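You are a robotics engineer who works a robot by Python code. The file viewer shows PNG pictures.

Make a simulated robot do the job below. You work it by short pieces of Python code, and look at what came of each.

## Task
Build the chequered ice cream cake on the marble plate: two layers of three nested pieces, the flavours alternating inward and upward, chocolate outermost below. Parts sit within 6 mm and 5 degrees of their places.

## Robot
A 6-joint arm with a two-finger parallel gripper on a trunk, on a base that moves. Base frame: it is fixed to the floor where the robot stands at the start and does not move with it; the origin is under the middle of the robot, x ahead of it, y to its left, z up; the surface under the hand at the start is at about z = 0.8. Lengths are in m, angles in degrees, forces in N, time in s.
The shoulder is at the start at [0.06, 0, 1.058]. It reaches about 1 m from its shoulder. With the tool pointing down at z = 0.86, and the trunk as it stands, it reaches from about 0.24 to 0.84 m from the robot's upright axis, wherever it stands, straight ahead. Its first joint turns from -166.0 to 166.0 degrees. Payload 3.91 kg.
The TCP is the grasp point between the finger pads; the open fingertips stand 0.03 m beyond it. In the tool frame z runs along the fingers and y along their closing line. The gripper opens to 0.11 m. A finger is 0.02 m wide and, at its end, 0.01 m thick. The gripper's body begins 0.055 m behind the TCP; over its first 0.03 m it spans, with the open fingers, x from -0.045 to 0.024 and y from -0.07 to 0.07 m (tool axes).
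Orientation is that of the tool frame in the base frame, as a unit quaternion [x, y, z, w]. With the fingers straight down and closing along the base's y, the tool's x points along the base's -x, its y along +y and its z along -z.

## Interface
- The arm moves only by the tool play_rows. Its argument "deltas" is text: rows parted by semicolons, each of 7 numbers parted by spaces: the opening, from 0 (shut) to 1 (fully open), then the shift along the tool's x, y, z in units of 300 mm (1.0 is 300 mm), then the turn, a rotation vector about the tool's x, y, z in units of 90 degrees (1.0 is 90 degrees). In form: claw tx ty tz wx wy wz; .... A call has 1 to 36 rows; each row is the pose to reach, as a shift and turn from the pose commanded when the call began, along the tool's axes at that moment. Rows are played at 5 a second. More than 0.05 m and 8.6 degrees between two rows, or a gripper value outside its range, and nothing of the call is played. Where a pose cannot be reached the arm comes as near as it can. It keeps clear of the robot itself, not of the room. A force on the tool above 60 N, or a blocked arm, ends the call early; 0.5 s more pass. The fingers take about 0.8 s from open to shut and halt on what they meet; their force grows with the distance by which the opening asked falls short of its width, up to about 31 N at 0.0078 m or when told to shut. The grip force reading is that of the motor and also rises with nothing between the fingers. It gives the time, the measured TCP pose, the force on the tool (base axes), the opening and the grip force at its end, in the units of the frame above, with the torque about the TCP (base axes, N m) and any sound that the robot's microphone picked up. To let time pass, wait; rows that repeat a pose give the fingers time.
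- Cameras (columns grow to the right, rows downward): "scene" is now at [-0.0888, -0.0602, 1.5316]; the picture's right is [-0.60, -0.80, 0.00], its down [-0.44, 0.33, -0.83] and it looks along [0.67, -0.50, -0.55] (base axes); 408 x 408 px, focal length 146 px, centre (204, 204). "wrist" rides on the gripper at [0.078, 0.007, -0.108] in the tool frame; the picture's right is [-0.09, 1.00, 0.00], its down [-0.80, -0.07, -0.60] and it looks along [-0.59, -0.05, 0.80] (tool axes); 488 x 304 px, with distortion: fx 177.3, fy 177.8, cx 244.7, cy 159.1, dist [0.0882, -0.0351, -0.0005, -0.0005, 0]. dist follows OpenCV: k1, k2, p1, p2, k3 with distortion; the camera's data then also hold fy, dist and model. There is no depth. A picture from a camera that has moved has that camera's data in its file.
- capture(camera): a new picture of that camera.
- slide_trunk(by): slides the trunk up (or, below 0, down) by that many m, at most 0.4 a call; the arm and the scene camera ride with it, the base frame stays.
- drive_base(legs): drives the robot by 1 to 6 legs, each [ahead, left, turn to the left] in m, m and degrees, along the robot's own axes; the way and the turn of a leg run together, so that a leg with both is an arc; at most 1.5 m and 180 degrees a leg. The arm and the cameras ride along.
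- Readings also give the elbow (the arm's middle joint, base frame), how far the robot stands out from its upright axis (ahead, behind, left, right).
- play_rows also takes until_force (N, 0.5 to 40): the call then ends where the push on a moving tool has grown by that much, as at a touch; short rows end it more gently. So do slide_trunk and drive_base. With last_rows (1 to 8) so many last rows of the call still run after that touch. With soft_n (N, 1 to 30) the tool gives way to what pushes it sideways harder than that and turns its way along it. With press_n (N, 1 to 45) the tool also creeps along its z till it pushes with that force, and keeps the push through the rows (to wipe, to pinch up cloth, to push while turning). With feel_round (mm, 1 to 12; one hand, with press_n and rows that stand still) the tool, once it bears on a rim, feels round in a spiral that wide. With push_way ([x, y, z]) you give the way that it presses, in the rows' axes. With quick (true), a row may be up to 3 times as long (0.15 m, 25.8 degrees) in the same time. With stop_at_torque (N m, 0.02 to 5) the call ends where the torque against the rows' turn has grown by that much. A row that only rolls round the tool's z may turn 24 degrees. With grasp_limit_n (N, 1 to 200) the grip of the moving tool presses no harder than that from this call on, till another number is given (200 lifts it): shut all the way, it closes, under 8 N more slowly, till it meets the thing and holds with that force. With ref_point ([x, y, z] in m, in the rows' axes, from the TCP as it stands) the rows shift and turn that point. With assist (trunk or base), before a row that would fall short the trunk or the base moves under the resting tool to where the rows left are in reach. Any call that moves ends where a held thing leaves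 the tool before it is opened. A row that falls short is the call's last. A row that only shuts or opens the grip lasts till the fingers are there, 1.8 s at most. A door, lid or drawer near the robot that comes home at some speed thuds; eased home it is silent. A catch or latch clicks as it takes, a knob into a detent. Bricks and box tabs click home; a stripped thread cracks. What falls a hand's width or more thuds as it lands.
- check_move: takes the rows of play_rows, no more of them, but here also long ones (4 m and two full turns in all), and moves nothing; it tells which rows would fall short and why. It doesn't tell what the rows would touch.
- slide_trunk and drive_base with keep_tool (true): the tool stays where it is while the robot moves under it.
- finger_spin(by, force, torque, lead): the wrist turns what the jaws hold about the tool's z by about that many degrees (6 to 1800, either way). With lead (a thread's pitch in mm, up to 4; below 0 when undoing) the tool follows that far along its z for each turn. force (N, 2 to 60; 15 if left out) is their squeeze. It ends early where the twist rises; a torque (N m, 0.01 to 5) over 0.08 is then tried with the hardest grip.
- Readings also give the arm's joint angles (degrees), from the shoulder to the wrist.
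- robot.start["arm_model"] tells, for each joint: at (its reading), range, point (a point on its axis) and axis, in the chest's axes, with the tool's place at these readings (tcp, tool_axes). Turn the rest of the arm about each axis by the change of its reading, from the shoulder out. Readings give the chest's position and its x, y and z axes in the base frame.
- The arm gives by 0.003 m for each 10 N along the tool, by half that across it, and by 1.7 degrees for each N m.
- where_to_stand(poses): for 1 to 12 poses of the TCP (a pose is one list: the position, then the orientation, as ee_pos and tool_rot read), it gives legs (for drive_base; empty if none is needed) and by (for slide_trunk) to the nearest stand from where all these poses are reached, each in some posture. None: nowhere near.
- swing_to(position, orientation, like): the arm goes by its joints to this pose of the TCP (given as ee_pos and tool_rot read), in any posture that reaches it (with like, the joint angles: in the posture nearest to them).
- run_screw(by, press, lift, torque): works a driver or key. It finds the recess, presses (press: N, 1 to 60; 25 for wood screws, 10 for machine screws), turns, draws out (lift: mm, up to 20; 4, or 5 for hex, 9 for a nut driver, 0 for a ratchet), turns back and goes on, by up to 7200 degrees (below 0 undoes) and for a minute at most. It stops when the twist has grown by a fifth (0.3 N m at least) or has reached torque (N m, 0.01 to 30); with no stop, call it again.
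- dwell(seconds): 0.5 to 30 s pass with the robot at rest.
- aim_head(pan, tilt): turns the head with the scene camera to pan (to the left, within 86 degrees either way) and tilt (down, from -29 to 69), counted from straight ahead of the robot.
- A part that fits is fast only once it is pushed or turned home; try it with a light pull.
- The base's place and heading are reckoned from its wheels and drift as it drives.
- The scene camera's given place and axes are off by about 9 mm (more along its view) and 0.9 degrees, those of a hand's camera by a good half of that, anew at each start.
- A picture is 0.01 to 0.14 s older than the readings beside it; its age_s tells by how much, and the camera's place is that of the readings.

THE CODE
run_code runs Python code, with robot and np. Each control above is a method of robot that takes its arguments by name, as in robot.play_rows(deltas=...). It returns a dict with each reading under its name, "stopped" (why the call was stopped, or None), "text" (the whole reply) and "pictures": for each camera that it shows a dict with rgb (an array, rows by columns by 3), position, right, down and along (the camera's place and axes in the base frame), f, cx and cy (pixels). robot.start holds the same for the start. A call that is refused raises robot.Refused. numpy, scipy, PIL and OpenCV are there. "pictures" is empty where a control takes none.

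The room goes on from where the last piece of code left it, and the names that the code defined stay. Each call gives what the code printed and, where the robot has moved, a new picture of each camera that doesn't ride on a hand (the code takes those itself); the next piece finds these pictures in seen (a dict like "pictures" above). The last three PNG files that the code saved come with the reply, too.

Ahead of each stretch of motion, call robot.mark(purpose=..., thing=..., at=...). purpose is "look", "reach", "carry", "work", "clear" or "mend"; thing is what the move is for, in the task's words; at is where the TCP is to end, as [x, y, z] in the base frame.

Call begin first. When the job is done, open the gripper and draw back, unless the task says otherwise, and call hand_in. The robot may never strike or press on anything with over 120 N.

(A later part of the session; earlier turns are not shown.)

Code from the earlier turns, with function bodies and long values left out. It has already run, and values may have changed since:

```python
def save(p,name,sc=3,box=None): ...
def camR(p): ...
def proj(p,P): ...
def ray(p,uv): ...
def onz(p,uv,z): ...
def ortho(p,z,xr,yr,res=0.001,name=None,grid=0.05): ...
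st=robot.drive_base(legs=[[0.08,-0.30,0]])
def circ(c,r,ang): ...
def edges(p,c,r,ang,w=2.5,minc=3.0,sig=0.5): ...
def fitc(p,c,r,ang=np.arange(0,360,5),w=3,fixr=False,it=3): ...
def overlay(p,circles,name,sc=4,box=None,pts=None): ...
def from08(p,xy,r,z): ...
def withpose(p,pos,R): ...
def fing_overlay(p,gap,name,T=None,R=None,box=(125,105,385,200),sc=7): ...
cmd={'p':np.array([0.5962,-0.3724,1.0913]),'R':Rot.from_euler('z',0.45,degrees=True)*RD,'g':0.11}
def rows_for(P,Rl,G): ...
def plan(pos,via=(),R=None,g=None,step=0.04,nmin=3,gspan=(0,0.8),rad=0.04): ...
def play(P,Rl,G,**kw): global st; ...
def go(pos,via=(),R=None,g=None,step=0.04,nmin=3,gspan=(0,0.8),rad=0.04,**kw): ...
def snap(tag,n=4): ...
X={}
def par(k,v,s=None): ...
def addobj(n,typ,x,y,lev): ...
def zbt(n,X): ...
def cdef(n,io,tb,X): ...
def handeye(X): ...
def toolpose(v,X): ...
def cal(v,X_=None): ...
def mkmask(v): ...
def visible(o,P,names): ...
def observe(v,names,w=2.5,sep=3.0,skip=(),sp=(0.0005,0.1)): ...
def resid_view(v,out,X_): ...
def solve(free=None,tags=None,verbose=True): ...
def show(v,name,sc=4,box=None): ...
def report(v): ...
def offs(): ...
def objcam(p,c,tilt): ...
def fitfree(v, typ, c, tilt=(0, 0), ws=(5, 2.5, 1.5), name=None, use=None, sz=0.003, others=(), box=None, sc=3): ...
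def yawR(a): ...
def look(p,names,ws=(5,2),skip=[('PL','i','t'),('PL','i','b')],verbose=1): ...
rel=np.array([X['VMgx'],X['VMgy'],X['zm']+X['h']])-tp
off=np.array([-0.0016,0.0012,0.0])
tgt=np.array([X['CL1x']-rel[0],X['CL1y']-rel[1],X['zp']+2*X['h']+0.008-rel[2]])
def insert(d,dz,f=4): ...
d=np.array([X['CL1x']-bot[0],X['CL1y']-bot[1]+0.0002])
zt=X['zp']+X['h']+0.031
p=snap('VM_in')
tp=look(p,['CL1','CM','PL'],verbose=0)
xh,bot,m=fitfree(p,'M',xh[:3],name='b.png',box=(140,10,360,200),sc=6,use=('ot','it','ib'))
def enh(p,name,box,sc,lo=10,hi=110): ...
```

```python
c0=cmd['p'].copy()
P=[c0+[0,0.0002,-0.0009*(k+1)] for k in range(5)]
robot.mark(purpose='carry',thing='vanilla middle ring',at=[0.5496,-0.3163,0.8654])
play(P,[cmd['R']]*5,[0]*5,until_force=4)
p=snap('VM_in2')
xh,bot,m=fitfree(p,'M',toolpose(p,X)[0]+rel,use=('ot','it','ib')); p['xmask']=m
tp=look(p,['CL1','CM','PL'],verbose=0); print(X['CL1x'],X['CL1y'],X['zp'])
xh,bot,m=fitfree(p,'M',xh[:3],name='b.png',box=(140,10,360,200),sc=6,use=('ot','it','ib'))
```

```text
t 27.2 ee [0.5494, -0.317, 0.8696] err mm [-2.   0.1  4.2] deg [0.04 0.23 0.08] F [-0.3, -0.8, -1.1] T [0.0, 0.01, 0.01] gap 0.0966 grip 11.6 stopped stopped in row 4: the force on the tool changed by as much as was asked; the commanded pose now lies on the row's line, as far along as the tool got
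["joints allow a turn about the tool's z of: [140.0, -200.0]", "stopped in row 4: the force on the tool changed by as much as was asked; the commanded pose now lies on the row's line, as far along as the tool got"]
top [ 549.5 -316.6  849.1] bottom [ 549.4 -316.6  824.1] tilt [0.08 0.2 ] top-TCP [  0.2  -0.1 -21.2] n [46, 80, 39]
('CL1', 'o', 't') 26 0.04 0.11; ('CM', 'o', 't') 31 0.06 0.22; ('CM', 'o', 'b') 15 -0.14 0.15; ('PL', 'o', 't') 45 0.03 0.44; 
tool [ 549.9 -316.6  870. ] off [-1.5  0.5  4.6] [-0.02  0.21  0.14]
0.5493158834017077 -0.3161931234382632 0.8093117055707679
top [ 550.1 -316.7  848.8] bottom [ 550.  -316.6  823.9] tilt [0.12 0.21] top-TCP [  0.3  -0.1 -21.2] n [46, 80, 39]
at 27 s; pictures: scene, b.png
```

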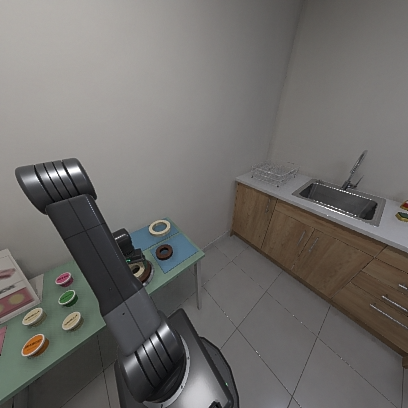

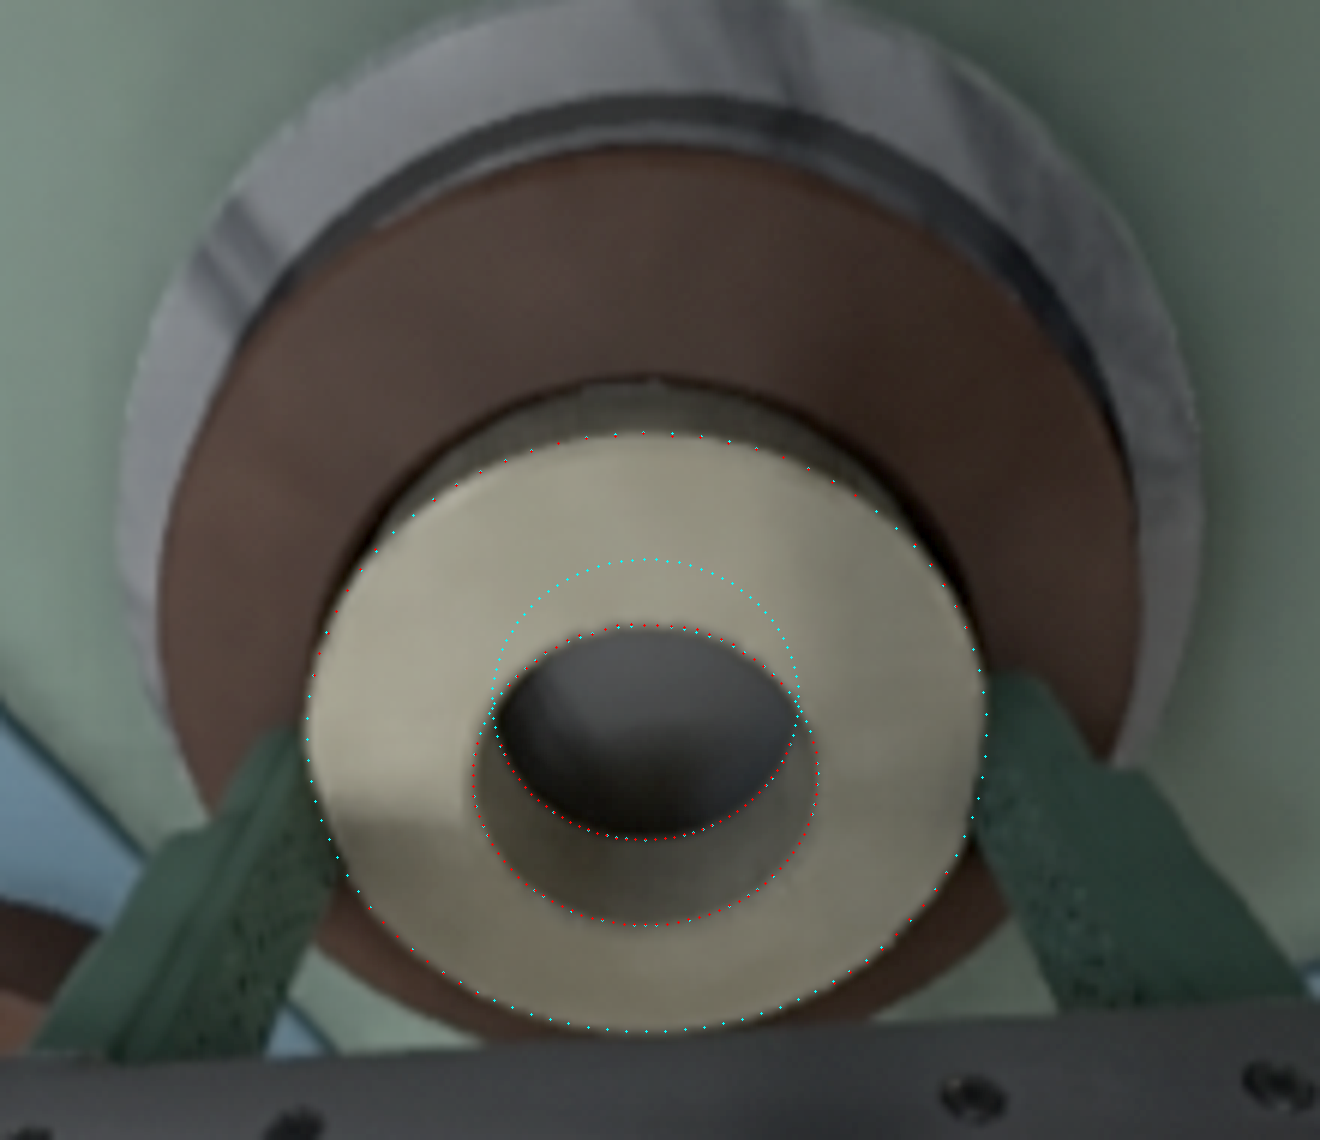

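```python
cmd['p'][2]=0.8699; p['cmd']=dict(cmd); TIP=0.035
c0=cmd['p'].copy()
robot.mark(purpose='clear',thing='vanilla middle ring',at=(tp+[0,0,0.025]).tolist())
play([c0,c0+[0,0,0.006],c0+[0,0,0.016],c0+[0,0,0.025]],[cmd['R']]*4,[0.105]*4)
p=snap('VM_done'); addobj('VM1','M',0.55,-0.3166,'1')
SK=[('PL','i','t'),('PL','i','b')]
xh,bot,m=fitfree(p,'M',[0.55,-0.3166,0.8342],use=('ot','it','ib'),name='b.png',box=(140,0,360,200),sc=6)
xh,bot,m=fitfree(p,'L',[0.55,-0.3166,0.8342],use=('ot',))
save(p,'w.png',3)
```

```text
t 28.8 ee [0.5502, -0.3154, 0.8934] err mm [-1.2  1.7 -1.5] deg [0.04 0.23 0.08] F [-0.8, 0.3, 0.2] T [-0.03, 0.01, -0.01] gap 0.1048 grip 0.0 stopped None
["joints allow a turn about the tool's z of: [140.0, -200.0]"]
top [ 550.8 -315.1  833.6] bottom [ 550.6 -315.2  808.7] tilt [-0.25  0.43] top-TCP [ -0.    0.9 -60.6] n [82, 77, 35]
top [ 550.8 -315.9  833.8] bottom [ 550.5 -315.8  808.9] tilt [0.07 0.61] top-TCP [ -0.1   0.2 -60.3] n [60]
at 29 s; pictures: scene, b.png, w.png
```

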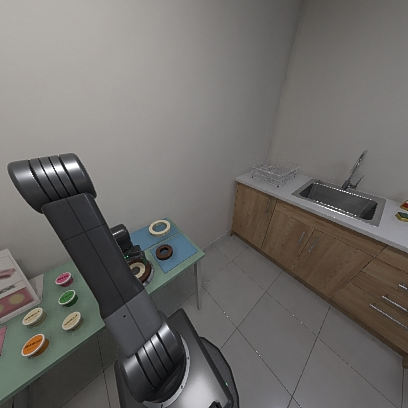

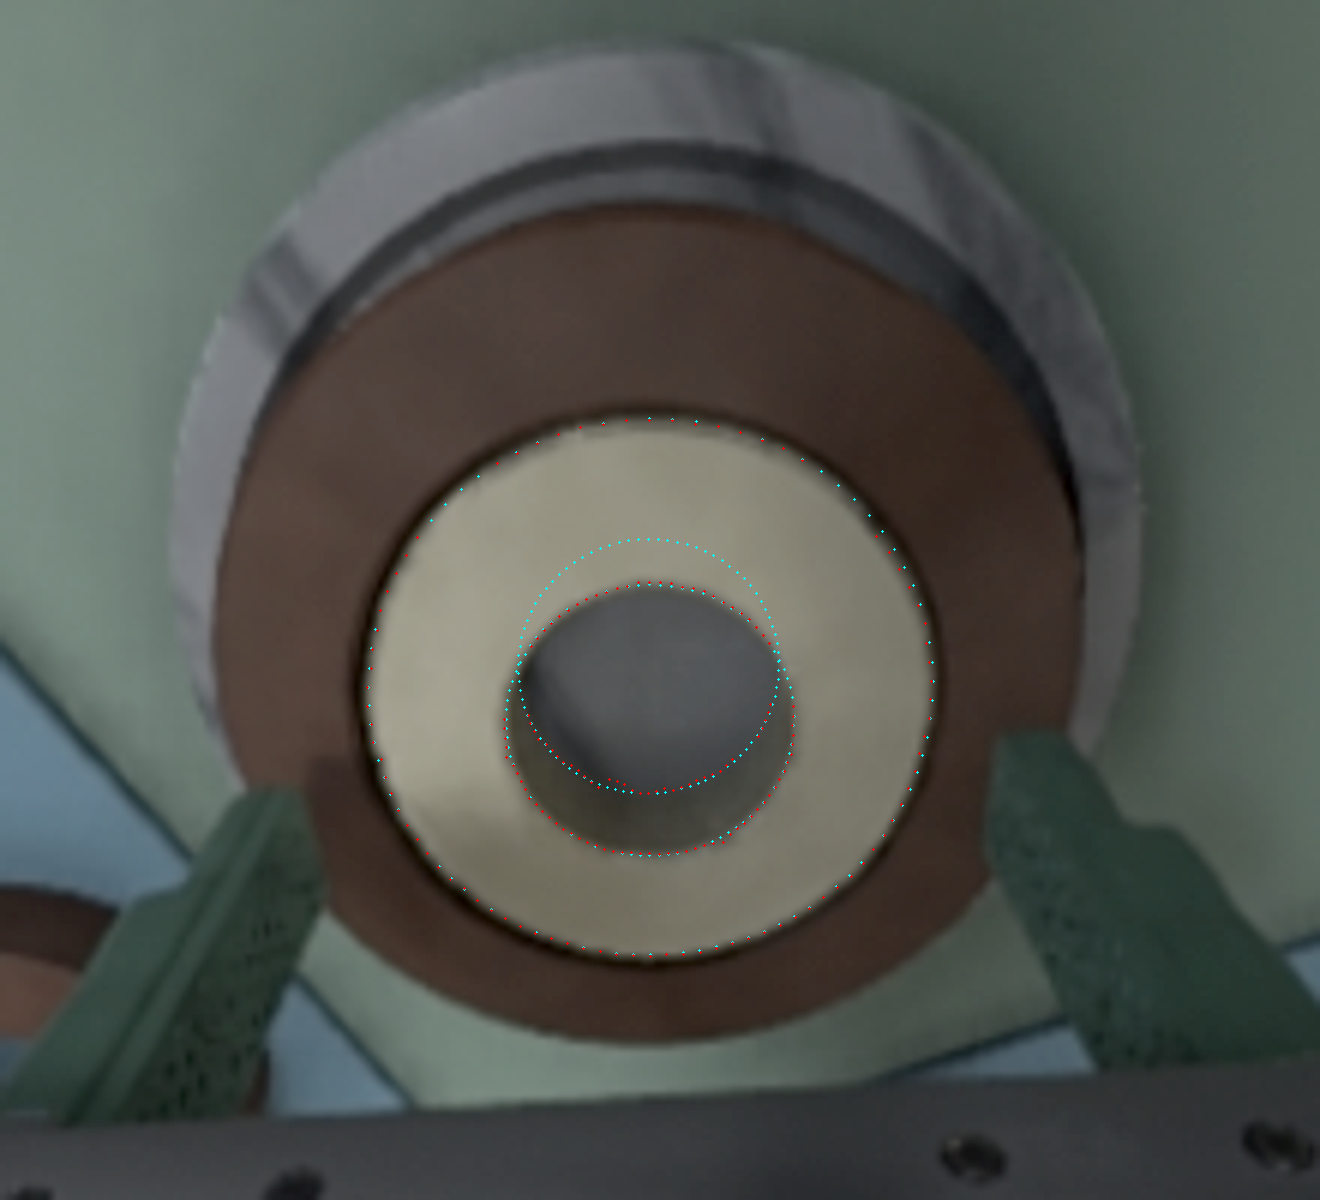

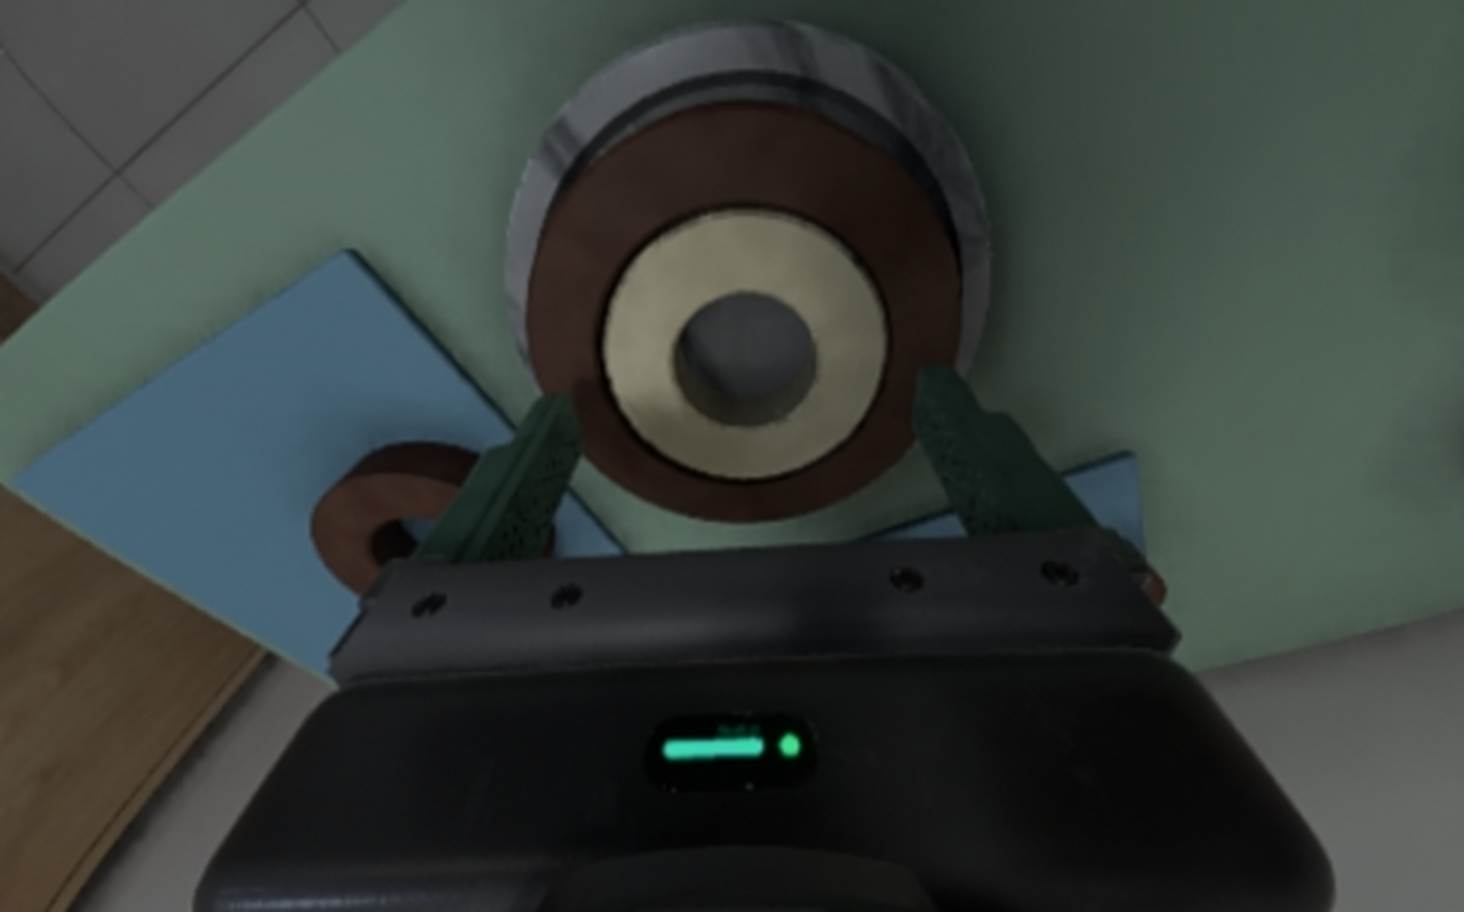

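```python
SK=[('PL','i','t'),('PL','i','b'),('CL1','i','t'),('CL1','i','b')]
tp=look(p,['CL1','VM1','CM','PL'],skip=SK,verbose=0); print([(k,round(X[k]*1e3,1)) for k in('CL1x','CL1y','VM1x','VM1y','PLx','PLy')])
off=np.array([-0.0018,0.0012,0.0])
tgt=np.array([X['CCx'],X['CCy'],0.882])
robot.mark(purpose='reach',thing='chocolate core',at=[tgt[0],tgt[1],0.855])
go(tgt-off,via=[(cmd['p']+tgt)/2+[0,0,0.025]],R=yawR(0),g=0.07,step=0.047,rad=0.2)
p=snap('CC_pre'); tp=look(p,['CC','VC','VL']); show(p,'a.png',3)
```

```text
('CL1', 'o', 't') 44 0.03 0.20; ('VM1', 'i', 't') 50 0.01 0.15; ('VM1', 'i', 'b') 23 -0.30 0.36; ('CM', 'o', 't') 29 0.02 0.21; ('CM', 'o', 'b') 14 0.03 0.08; ('PL', 'o', 't') 47 0.24 0.46; 
tool [ 550.7 -316.3  894.6] off [-0.7  0.7 -0.3] [-0.12  0.24  0.21]
[('CL1x', np.float64(549.7)), ('CL1y', np.float64(-316.2)), ('VM1x', np.float64(550.4)), ('VM1y', np.float64(-315.4)), ('PLx', np.float64(549.7)), ('PLy', np.float64(-314.4))]
t 30.9 ee [0.739, -0.2059, 0.8823] err mm [-2.4  1.5  0.3] deg [-0.11 -0.   -0.11] F [0.2, 0.5, 0.0] T [0.01, -0.03, 0.0] gap 0.0696 grip 0.4 stopped None
["joints allow a turn about the tool's z of: [150.0, -180.0]"]
htx=2.8(0.4) hrx=8.5(0.8) hty=-1.2(0.3) hry=-2.8(0.9) htz=-6.5(0.8) hrz=-5.8(1.4) fw=9.3(0.2) fz=30.2(0.6) zm=804.9(0.9) h=25.0(0.1) zp=809.3(0.9) hrim=3.1(0.8) Lo=73.9(0.1) Li=50.2(0.1) Mo=48.9(0.1) Mi=25.3(0.1) Co=24.0(0.1) Po=88.4(0.3) Pi=79.1(0.5) CL0x=785.3(0.6) CL0y=-340.1(0.5) CLx=779.5(0.5) CLy=-393.7(0.4) VLx=791.0(0.6) VLy=-550.5(0.5) VMx=618.5(0.6) VMy=-596.3(0.5) CMx=581.9(0.5) CMy=-488.5(0.4) VCx=816.7(0.6) VCy=-212.4(0.4) CCx=739.7(0.5) CCy=-206.2(0.4) PLx=549.7(0.5) PLy=-314.3(0.4) CLgx=781.0(0.5) CLgy=-393.9(0.4) CL1x=549.7(0.5) CL1y=-316.2(0.4) VMgx=618.2(0.6) VMgy=-598.2(0.5) VM1x=550.4(0.5) VM1y=-315.4(0.4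)
('CC', 'o', 't') 56 -0.00 0.13; ('CC', 'o', 'b') 23 -0.06 0.07; ('VC', 'o', 't') 21 0.00 0.17; ('VC', 'o', 'b') 27 0.01 0.16; ('VL', 'o', 't') 35 -0.00 0.20; ('VL', 'o', 'b') 25 1.16 1.16; ('VL', 'i', 't') 26 -0.28 0.37; ('VL', 'i', 'b') 7 0.73 0.73; 
tool [ 738.3 -206.1  882.4] off [-3.1  1.3  0.4] [-0.14  0.08 -0.08]
at 31 s; pictures: scene, a.png
```

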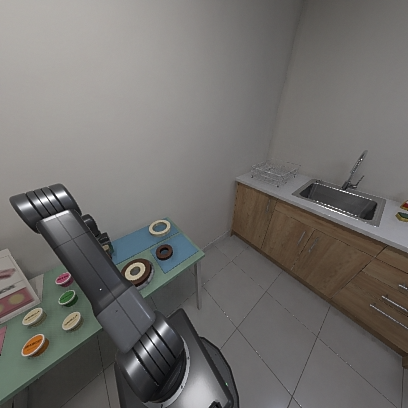

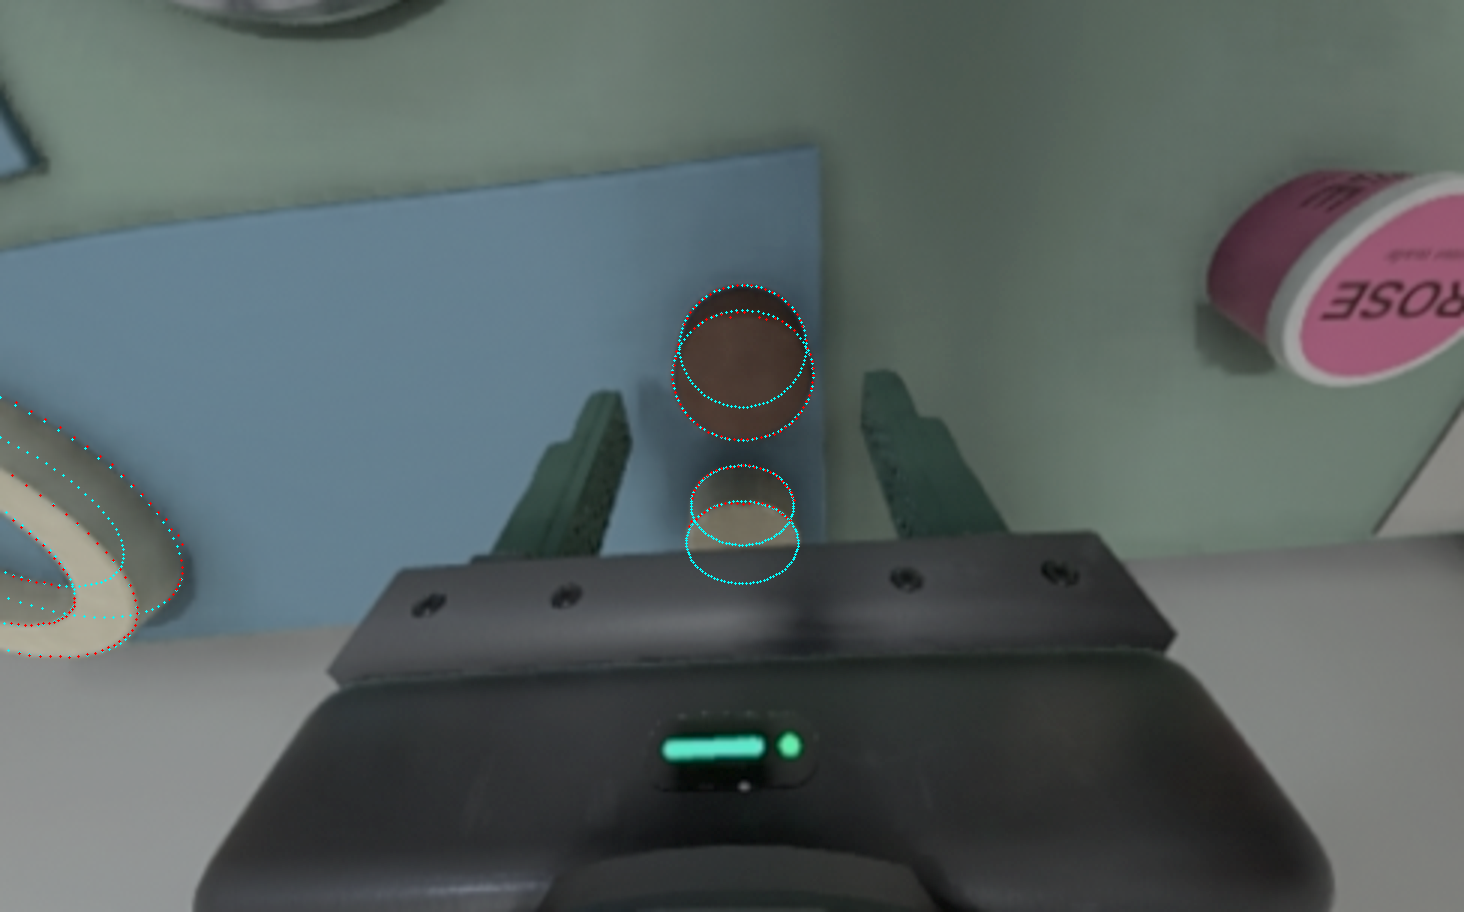

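```python
tgt=np.array([X['CCx'],X['CCy'],X['zm']+X['h']+0.0255])
robot.mark(purpose='reach',thing='chocolate core',at=tgt.tolist())
P,Rl,G=plan(cmd['p']+tgt-tp,nmin=4)
play(P+[P[-1]],Rl+[Rl[-1]],G+[0.0],grasp_limit_n=11)
p=snap('CC_grip'); addobj('CCg','C',X['CCx'],X['CCy'],'m')
tp=look(p,['CCg','VC','VL'],verbose=0); show(p,'a.png',3)
rel=np.array([X['CCgx'],X['CCgy'],X['zm']+X['h']])-tp; print(rel)
```

```text
t 34.5 ee [0.7414, -0.2074, 0.8553] err mm [-1.4  0.1  0.3] deg [-0.23  0.11 -0.11] F [1.3, -0.1, -0.3] T [-0.01, -0.02, 0.0] gap 0.0466 grip 8.8 stopped None
["joints allow a turn about the tool's z of: [150.0, -180.0]"]
('CCg', 'o', 't') 33 0.05 0.18; ('CCg', 'o', 'b') 24 -0.07 0.08; ('VC', 'o', 'b') 21 -0.03 0.22; ('VL', 'o', 't') 24 -0.09 0.27; ('VL', 'o', 'b') 21 1.15 1.15; ('VL', 'i', 't') 7 0.35 0.49; 
tool [ 740.1 -207.1  855.2] off [-2.7  0.4  0.2] [-0.26  0.15 -0.04]
[-4.11750878e-04 -9.33980859e-05 -2.52715125e-02]
at 34 s; pictures: scene, a.png
```

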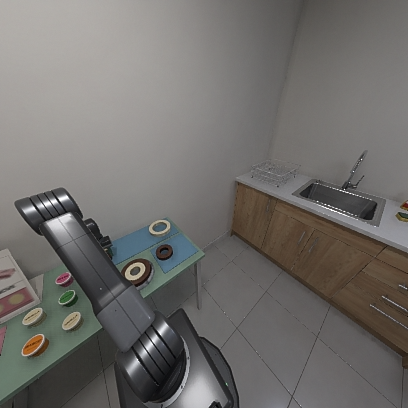

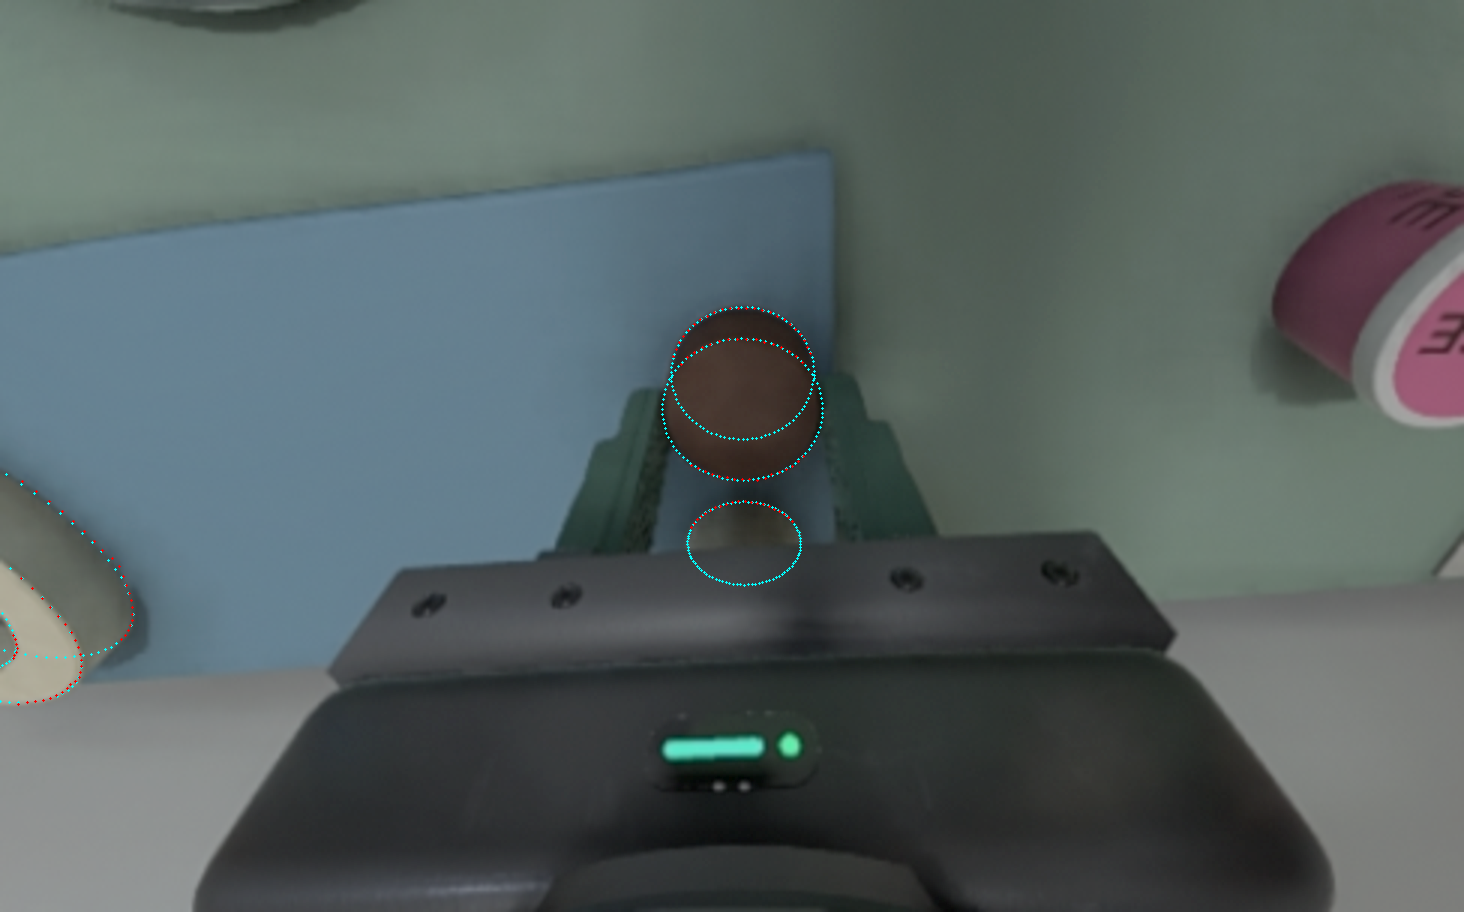

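```python
off=np.array([-0.0013,0.0010,-0.0003])
tgt=np.array([X['VM1x']-rel[0],X['VM1y']-rel[1],X['zp']+2*X['h']+0.008-rel[2]])
robot.mark(purpose='carry',thing='chocolate core',at=[tgt[0],tgt[1],0.870])
go(tgt-off,via=[cmd['p']+[0,0,0.055],tgt-off+[0,0,0.02]],step=0.04,rad=0.035)
p=snap('CC_hover')
xh,bot,m=fitfree(p,'C',toolpose(p,X)[0]+rel); p['xmask']=m
tp=look(p,['CL1','VM1','CM','VL','PL'],skip=SK,verbose=0); print([(k,round(X[k]*1e3,1)) for k in('CL1x','CL1y','VM1x','VM1y','PLx','PLy')]); show(p,'a.png',4)
fitfree(p,'M',[X['VM1x'],X['VM1y'],X['zp']+X['h']],use=('ot',),sz=0.0005,ws=(2,1.5))
xh,bot,m=fitfree(p,'C',xh[:3],name='b.png',box=(180,50,320,180),sc=8)
```

```text
t 37.2 ee [0.5492, -0.3154, 0.8916] err mm [-3.   0.9 -1.3] deg [-0.23  0.11 -0.11] F [0.3, -0.9, -0.3] T [0.03, 0.04, -0.01] gap 0.0466 grip 8.5 stopped None
["joints allow a turn about the tool's z of: [160.0, -180.0]"]
top [ 545.7 -315.1  877.7] bottom [ 545.  -314.6  852.8] tilt [0.94 1.74] top-TCP [ -4.9   0.1 -14.7] n [42, 36]
('CL1', 'o', 't') 30 -0.15 0.40; ('CM', 'o', 't') 77 0.05 0.13; ('CM', 'o', 'b') 38 -0.12 0.13; ('CM', 'i', 't') 54 0.04 0.14; ('CM', 'i', 'b') 18 -0.00 0.14; ('VL', 'o', 't') 2 0.24 0.24; ('PL', 'o', 't') 49 0.00 0.52; 
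tool [ 549.2 -315.   891.9] off [-3.   1.3 -1. ] [-0.21  0.14 -0.03]
[('CL1x', np.float64(550.0)), ('CL1y', np.float64(-316.1)), ('VM1x', np.float64(550.6)), ('VM1y', np.float64(-315.3)), ('PLx', np.float64(549.8)), ('PLy', np.float64(-314.2))]
top [ 550.9 -315.3  834.5] bottom [ 551.1 -315.3  809.6] tilt [ 0.15 -0.4 ] top-TCP [  1.7  -0.3 -57.3] n [55]
top [ 543.9 -314.9  877.9] bottom [ 543.1 -314.5  853. ] tilt [1.01 1.91] top-TCP [ -5.2   0.1 -13.9] n [44, 36]
at 37 s; pictures: scene, a.png, b.png
```

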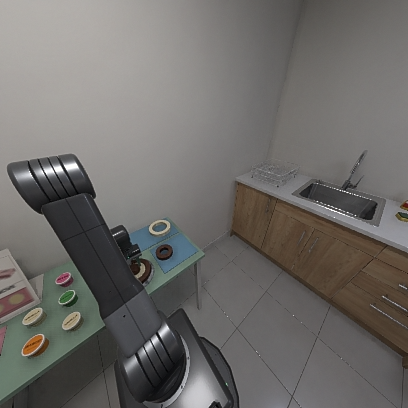

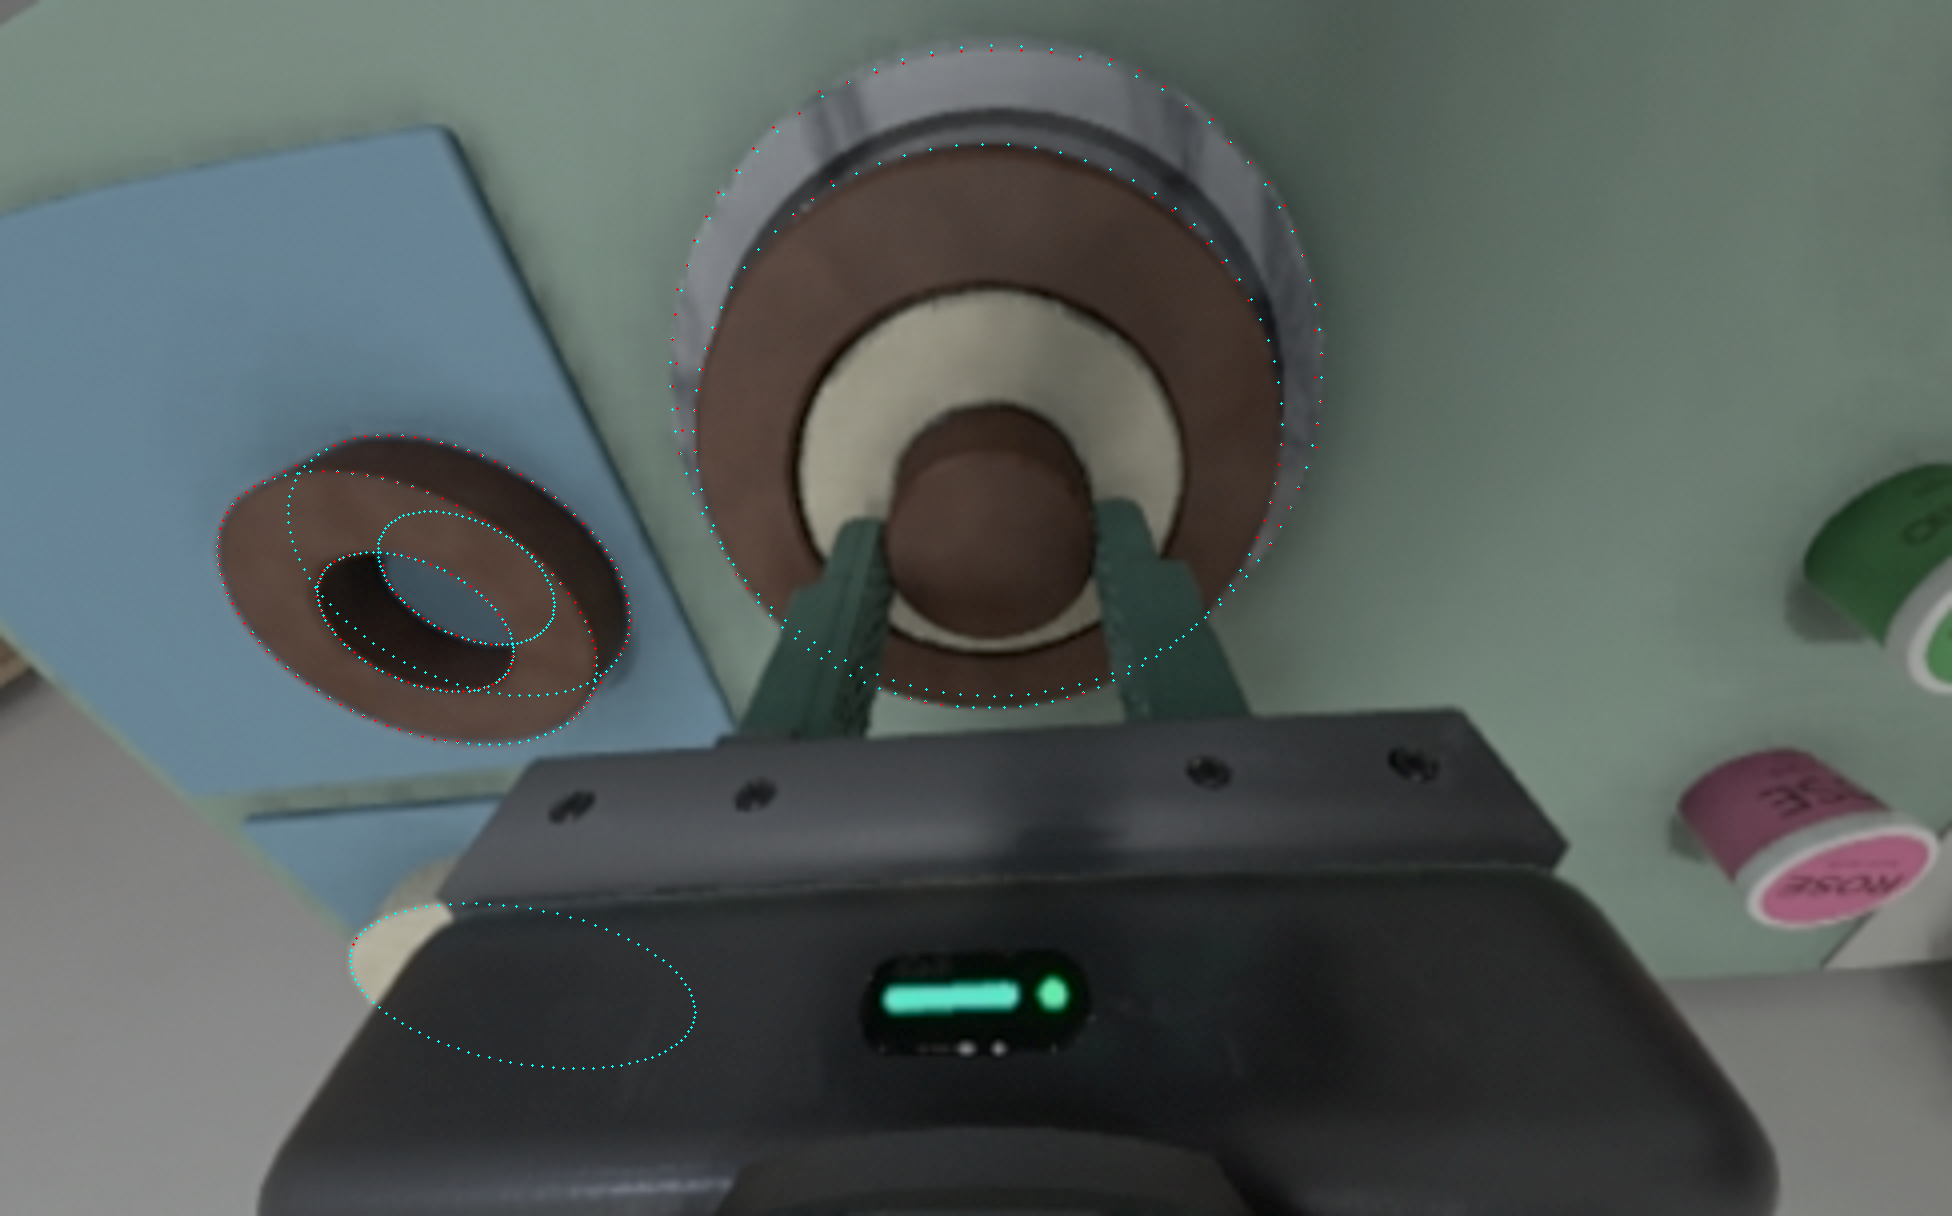

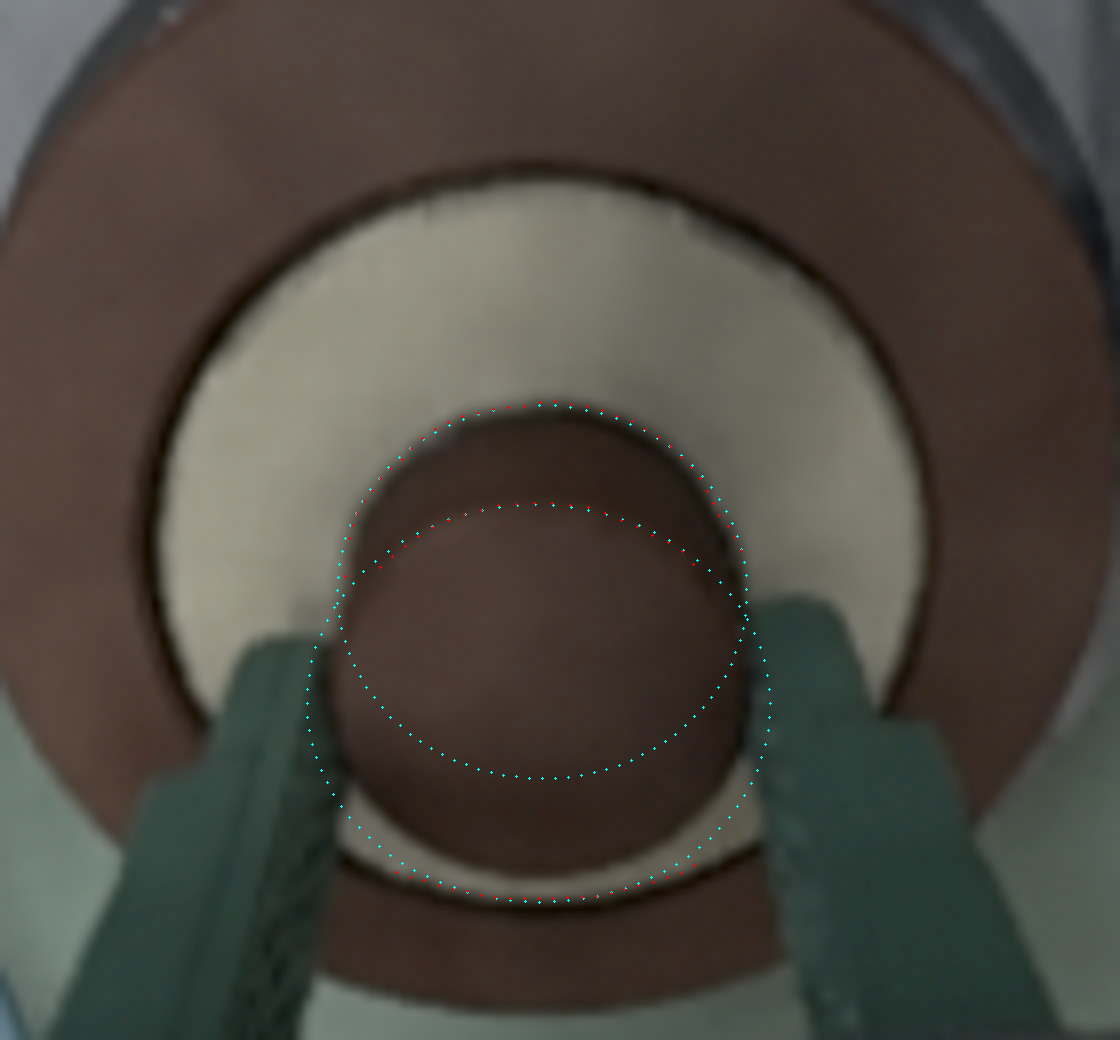

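```python
xh,bot,m=fitfree(p,'C',tp+rel,use=('ot',),ws=(1.5,1.2),sz=0.0007)
assert np.linalg.norm(xh[:3]-tp-rel)<0.0012
d=np.array([0.5507,-0.3153])-(tp+rel)[:2]; zt=0.8702; print(d)
robot.mark(purpose='carry',thing='chocolate core',at=[tp[0]+d[0],tp[1]+d[1],zt])
insert(d,zt-tp[2])
p=snap('CC_in')
xh,bot,m=fitfree(p,'C',toolpose(p,X)[0]+rel,use=('ot',),ws=(1.5,1.2),sz=0.0007); p['xmask']=m
tp=look(p,['CL1','VM1','CM','PL'],skip=SK,verbose=0)
fitfree(p,'M',[X['VM1x'],X['VM1y'],X['zp']+X['h']],use=('ot',),sz=0.0005,ws=(2,1.5))
xh,bot,m=fitfree(p,'C',tp+rel,name='b.png',box=(170,40,330,190),sc=7,use=('ot',),ws=(1.5,1.2),sz=0.0007)
```

```text
top [ 548.7 -315.2  866.5] bottom [ 548.5 -315.   841.6] tilt [0.62 0.36] top-TCP [ -0.5  -0.2 -25.3] n [49]
[ 0.00194013 -0.00017586]
t 38.6 ee [0.5523, -0.3146, 0.8697] err mm [-1.8  1.9 -1.5] deg [-0.23  0.11 -0.11] F [0.1, -0.8, -0.3] T [-0.03, 0.01, 0.0] gap 0.0466 grip 9.2 stopped None
["joints allow a turn about the tool's z of: [160.0, -180.0]"]
top [ 551.5 -315.4  845.2] bottom [ 551.5 -315.3  820.3] tilt [ 0.25 -0.07] top-TCP [ -0.6  -0.1 -25.3] n [50]
('CL1', 'o', 't') 29 -0.15 0.27; ('VM1', 'o', 't') 2 -0.08 0.08; ('CM', 'o', 't') 73 0.15 0.21; ('CM', 'o', 'b') 38 -0.11 0.11; ('CM', 'i', 't') 53 0.01 0.14; ('CM', 'i', 'b') 16 -0.15 0.16; ('PL', 'o', 't') 45 0.20 0.55; 
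tool [ 552.4 -315.9  870.9] off [-1.8  0.6 -0.3] [-0.22  0.15 -0.01]
top [ 550.8 -315.2  834.3] bottom [ 551.  -315.3  809.4] tilt [-0.18 -0.41] top-TCP [ -1.6   0.7 -36.6] n [56]
top [ 551.8 -316.   845.6] bottom [ 551.8 -315.9  820.7] tilt [ 0.24 -0.08] top-TCP [ -0.5  -0.1 -25.3] n [51]
at 39 s; pictures: scene, b.png
```

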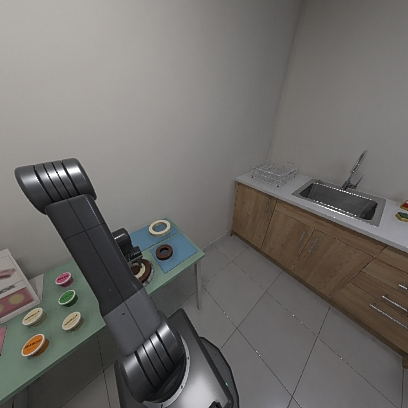

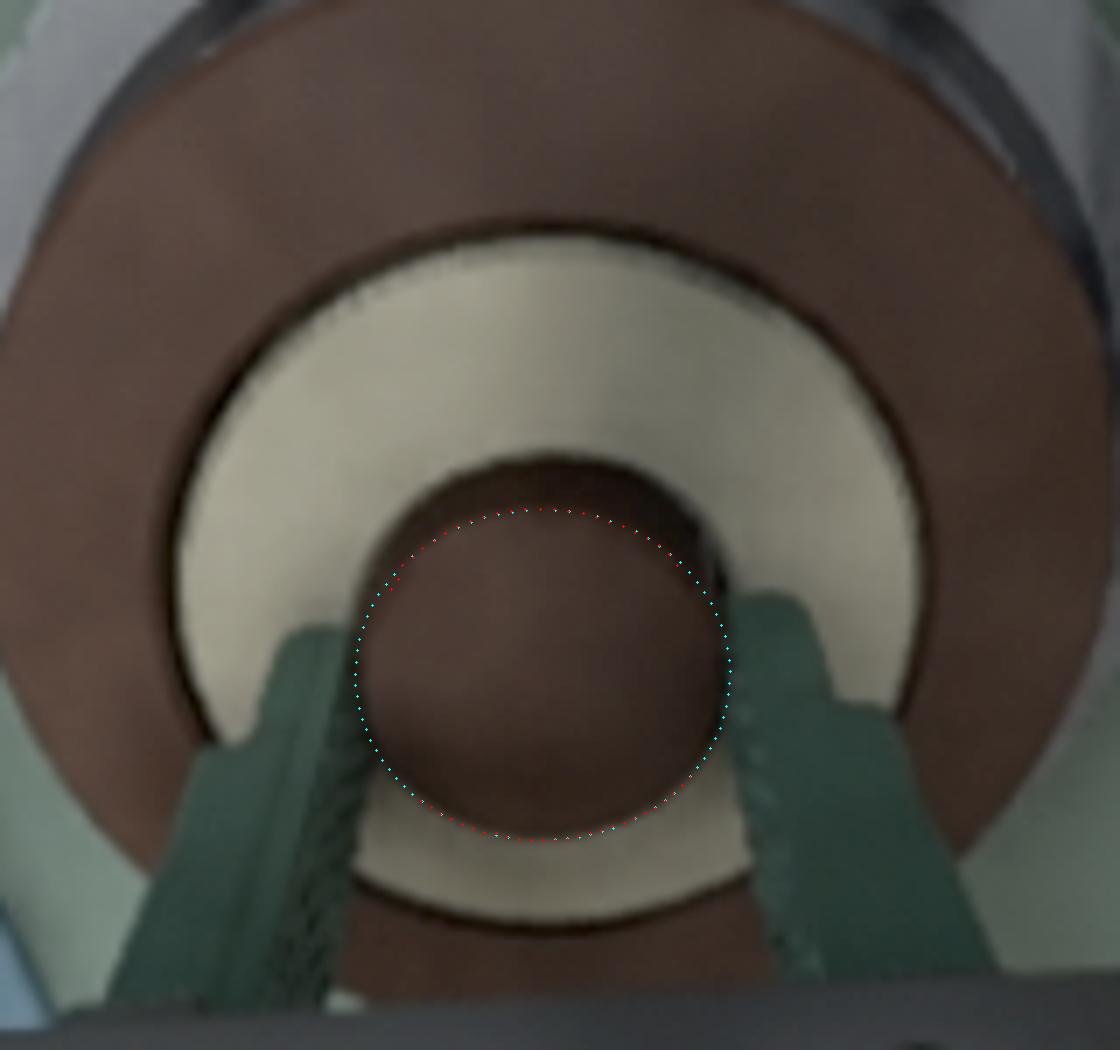

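```python
def release(thing,g,up=0.025):
    c0=cmd['p'].copy(); robot.mark(purpose='clear',thing=thing,at=(np.array(st['ee_pos'])+[0,0,up]).tolist())
    play([c0+[0,0,up*k] for k in(0,0.24,0.64,1)],[cmd['R']]*4,[g]*4)
release('chocolate core',0.056)
p=snap('CC_done'); addobj('CC1','C',0.5515,-0.3158,'1')
tp=look(p,['CL1','VM1','CC1','CM','PL'],skip=SK+['VM1','CC1'],verbose=0)
for t_,n_ in(('L','CL1'),('M','VM1'),('C','CC1')): fitfree(p,t_,[X[n_+'x'],X[n_+'y'],X['zp']+X['h']],use=('ot',),sz=0.002,ws=(1.5,1.2))
save(p,'w.png',6,(140,0,360,200))
```

```text
t 40.3 ee [0.553, -0.3154, 0.8959] err mm [-1.1  1.1 -0.3] deg [-0.23  0.11 -0.11] F [-0.7, -0.3, 0.2] T [0.03, 0.01, 0.02] gap 0.0561 grip 0.0 stopped None
["joints allow a turn about the tool's z of: [160.0, -180.0]"]
('CL1', 'o', 't') 41 -0.05 0.24; ('CM', 'o', 't') 81 0.00 0.13; ('CM', 'o', 'b') 38 -0.10 0.10; ('CM', 'i', 't') 53 0.12 0.23; ('CM', 'i', 'b') 18 0.12 0.14; ('PL', 'o', 't') 51 0.00 0.36; 
tool [ 552.2 -315.5  896. ] off [-2.   1.  -0.2] [-0.21  0.19  0.  ]
top [ 550.9 -316.   834.8] bottom [ 550.5 -316.1  809.8] tilt [-0.07  0.79] top-TCP [ -1.3  -0.5 -61.2] n [55]
top [ 550.9 -315.2  834.5] bottom [ 550.9 -315.3  809.5] tilt [-0.4   0.02] top-TCP [ -1.3   0.3 -61.5] n [54]
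top [ 548.5 -316.1  839.7] bottom [ 550.1 -315.5  814.9] tilt [ 1.35 -3.75] top-TCP [ -3.7  -0.6 -56.3] n [66]
at 40 s; pictures: scene, w.png
```

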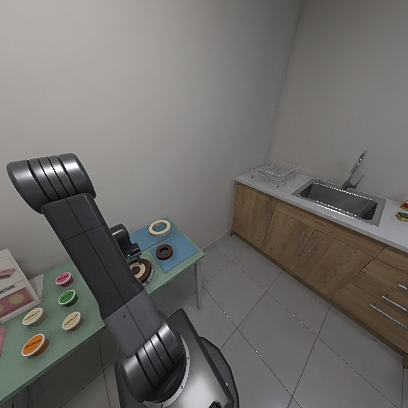

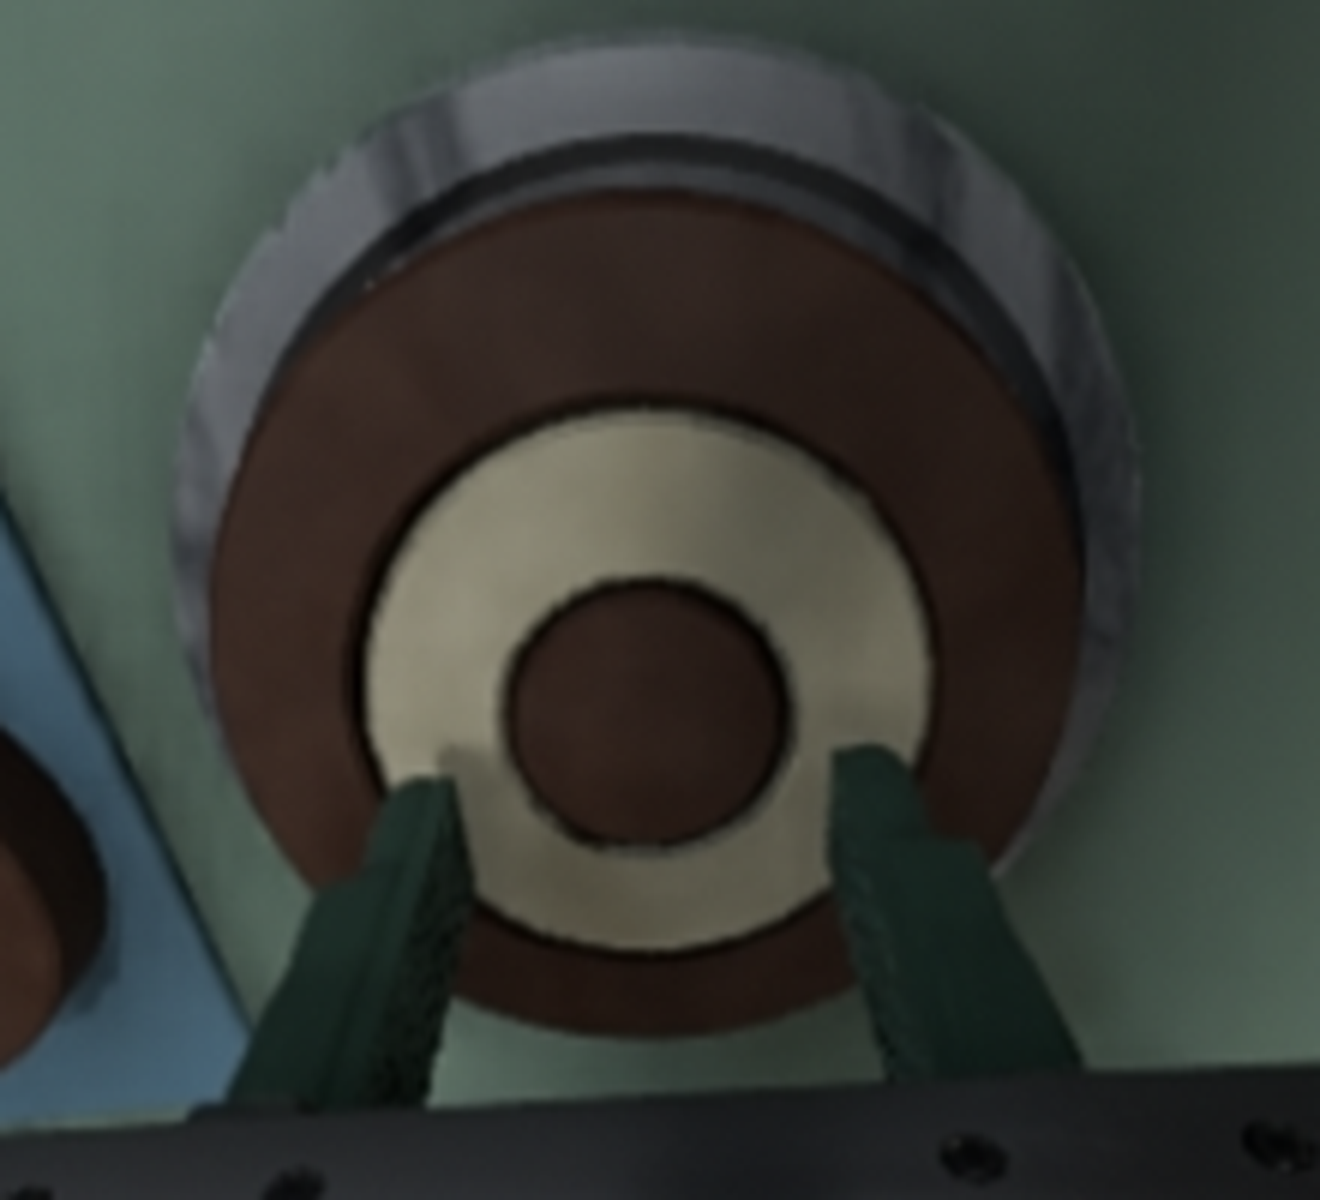

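```python
off=np.array([-0.0025,0.0008,0.0])
tgt=np.array([X['VLx']-0.001,X['VLy']+0.0615,0.885])
robot.mark(purpose='reach',thing='vanilla outer ring',at=[tgt[0],tgt[1],0.847])
go(tgt-off,via=[(cmd['p']+tgt)/2+[0,0,0.025]],g=0.05,step=0.047,rad=0.2)
p=snap('VL_pre'); tp=look(p,['VL','VC'],verbose=0); print(X['VLx'],X['VLy']); show(p,'a.png',3)
```

```text
t 42.7 ee [0.7903, -0.4893, 0.885] err mm [-2.   0.4  0. ] deg [ 0.11 -0.11 -0.11] F [-0.5, -0.7, -0.6] T [-0.04, 0.03, 0.0] gap 0.0499 grip 0.1 stopped None
["joints allow a turn about the tool's z of: [180.0, -160.0]"]
('VL', 'o', 't') 69 -0.08 0.13; ('VL', 'o', 'b') 16 -0.12 0.12; ('VL', 'i', 't') 64 0.12 0.12; ('VL', 'i', 'b') 30 0.02 0.11; ('VC', 'o', 'b') 15 -0.01 0.58; 
tool [ 789.  -488.4  884.8] off [-3.3  1.4 -0.2] [ 0.26 -0.03 -0.12]
0.7912206954490746 -0.5506395166824327
at 43 s; pictures: scene, a.png
```

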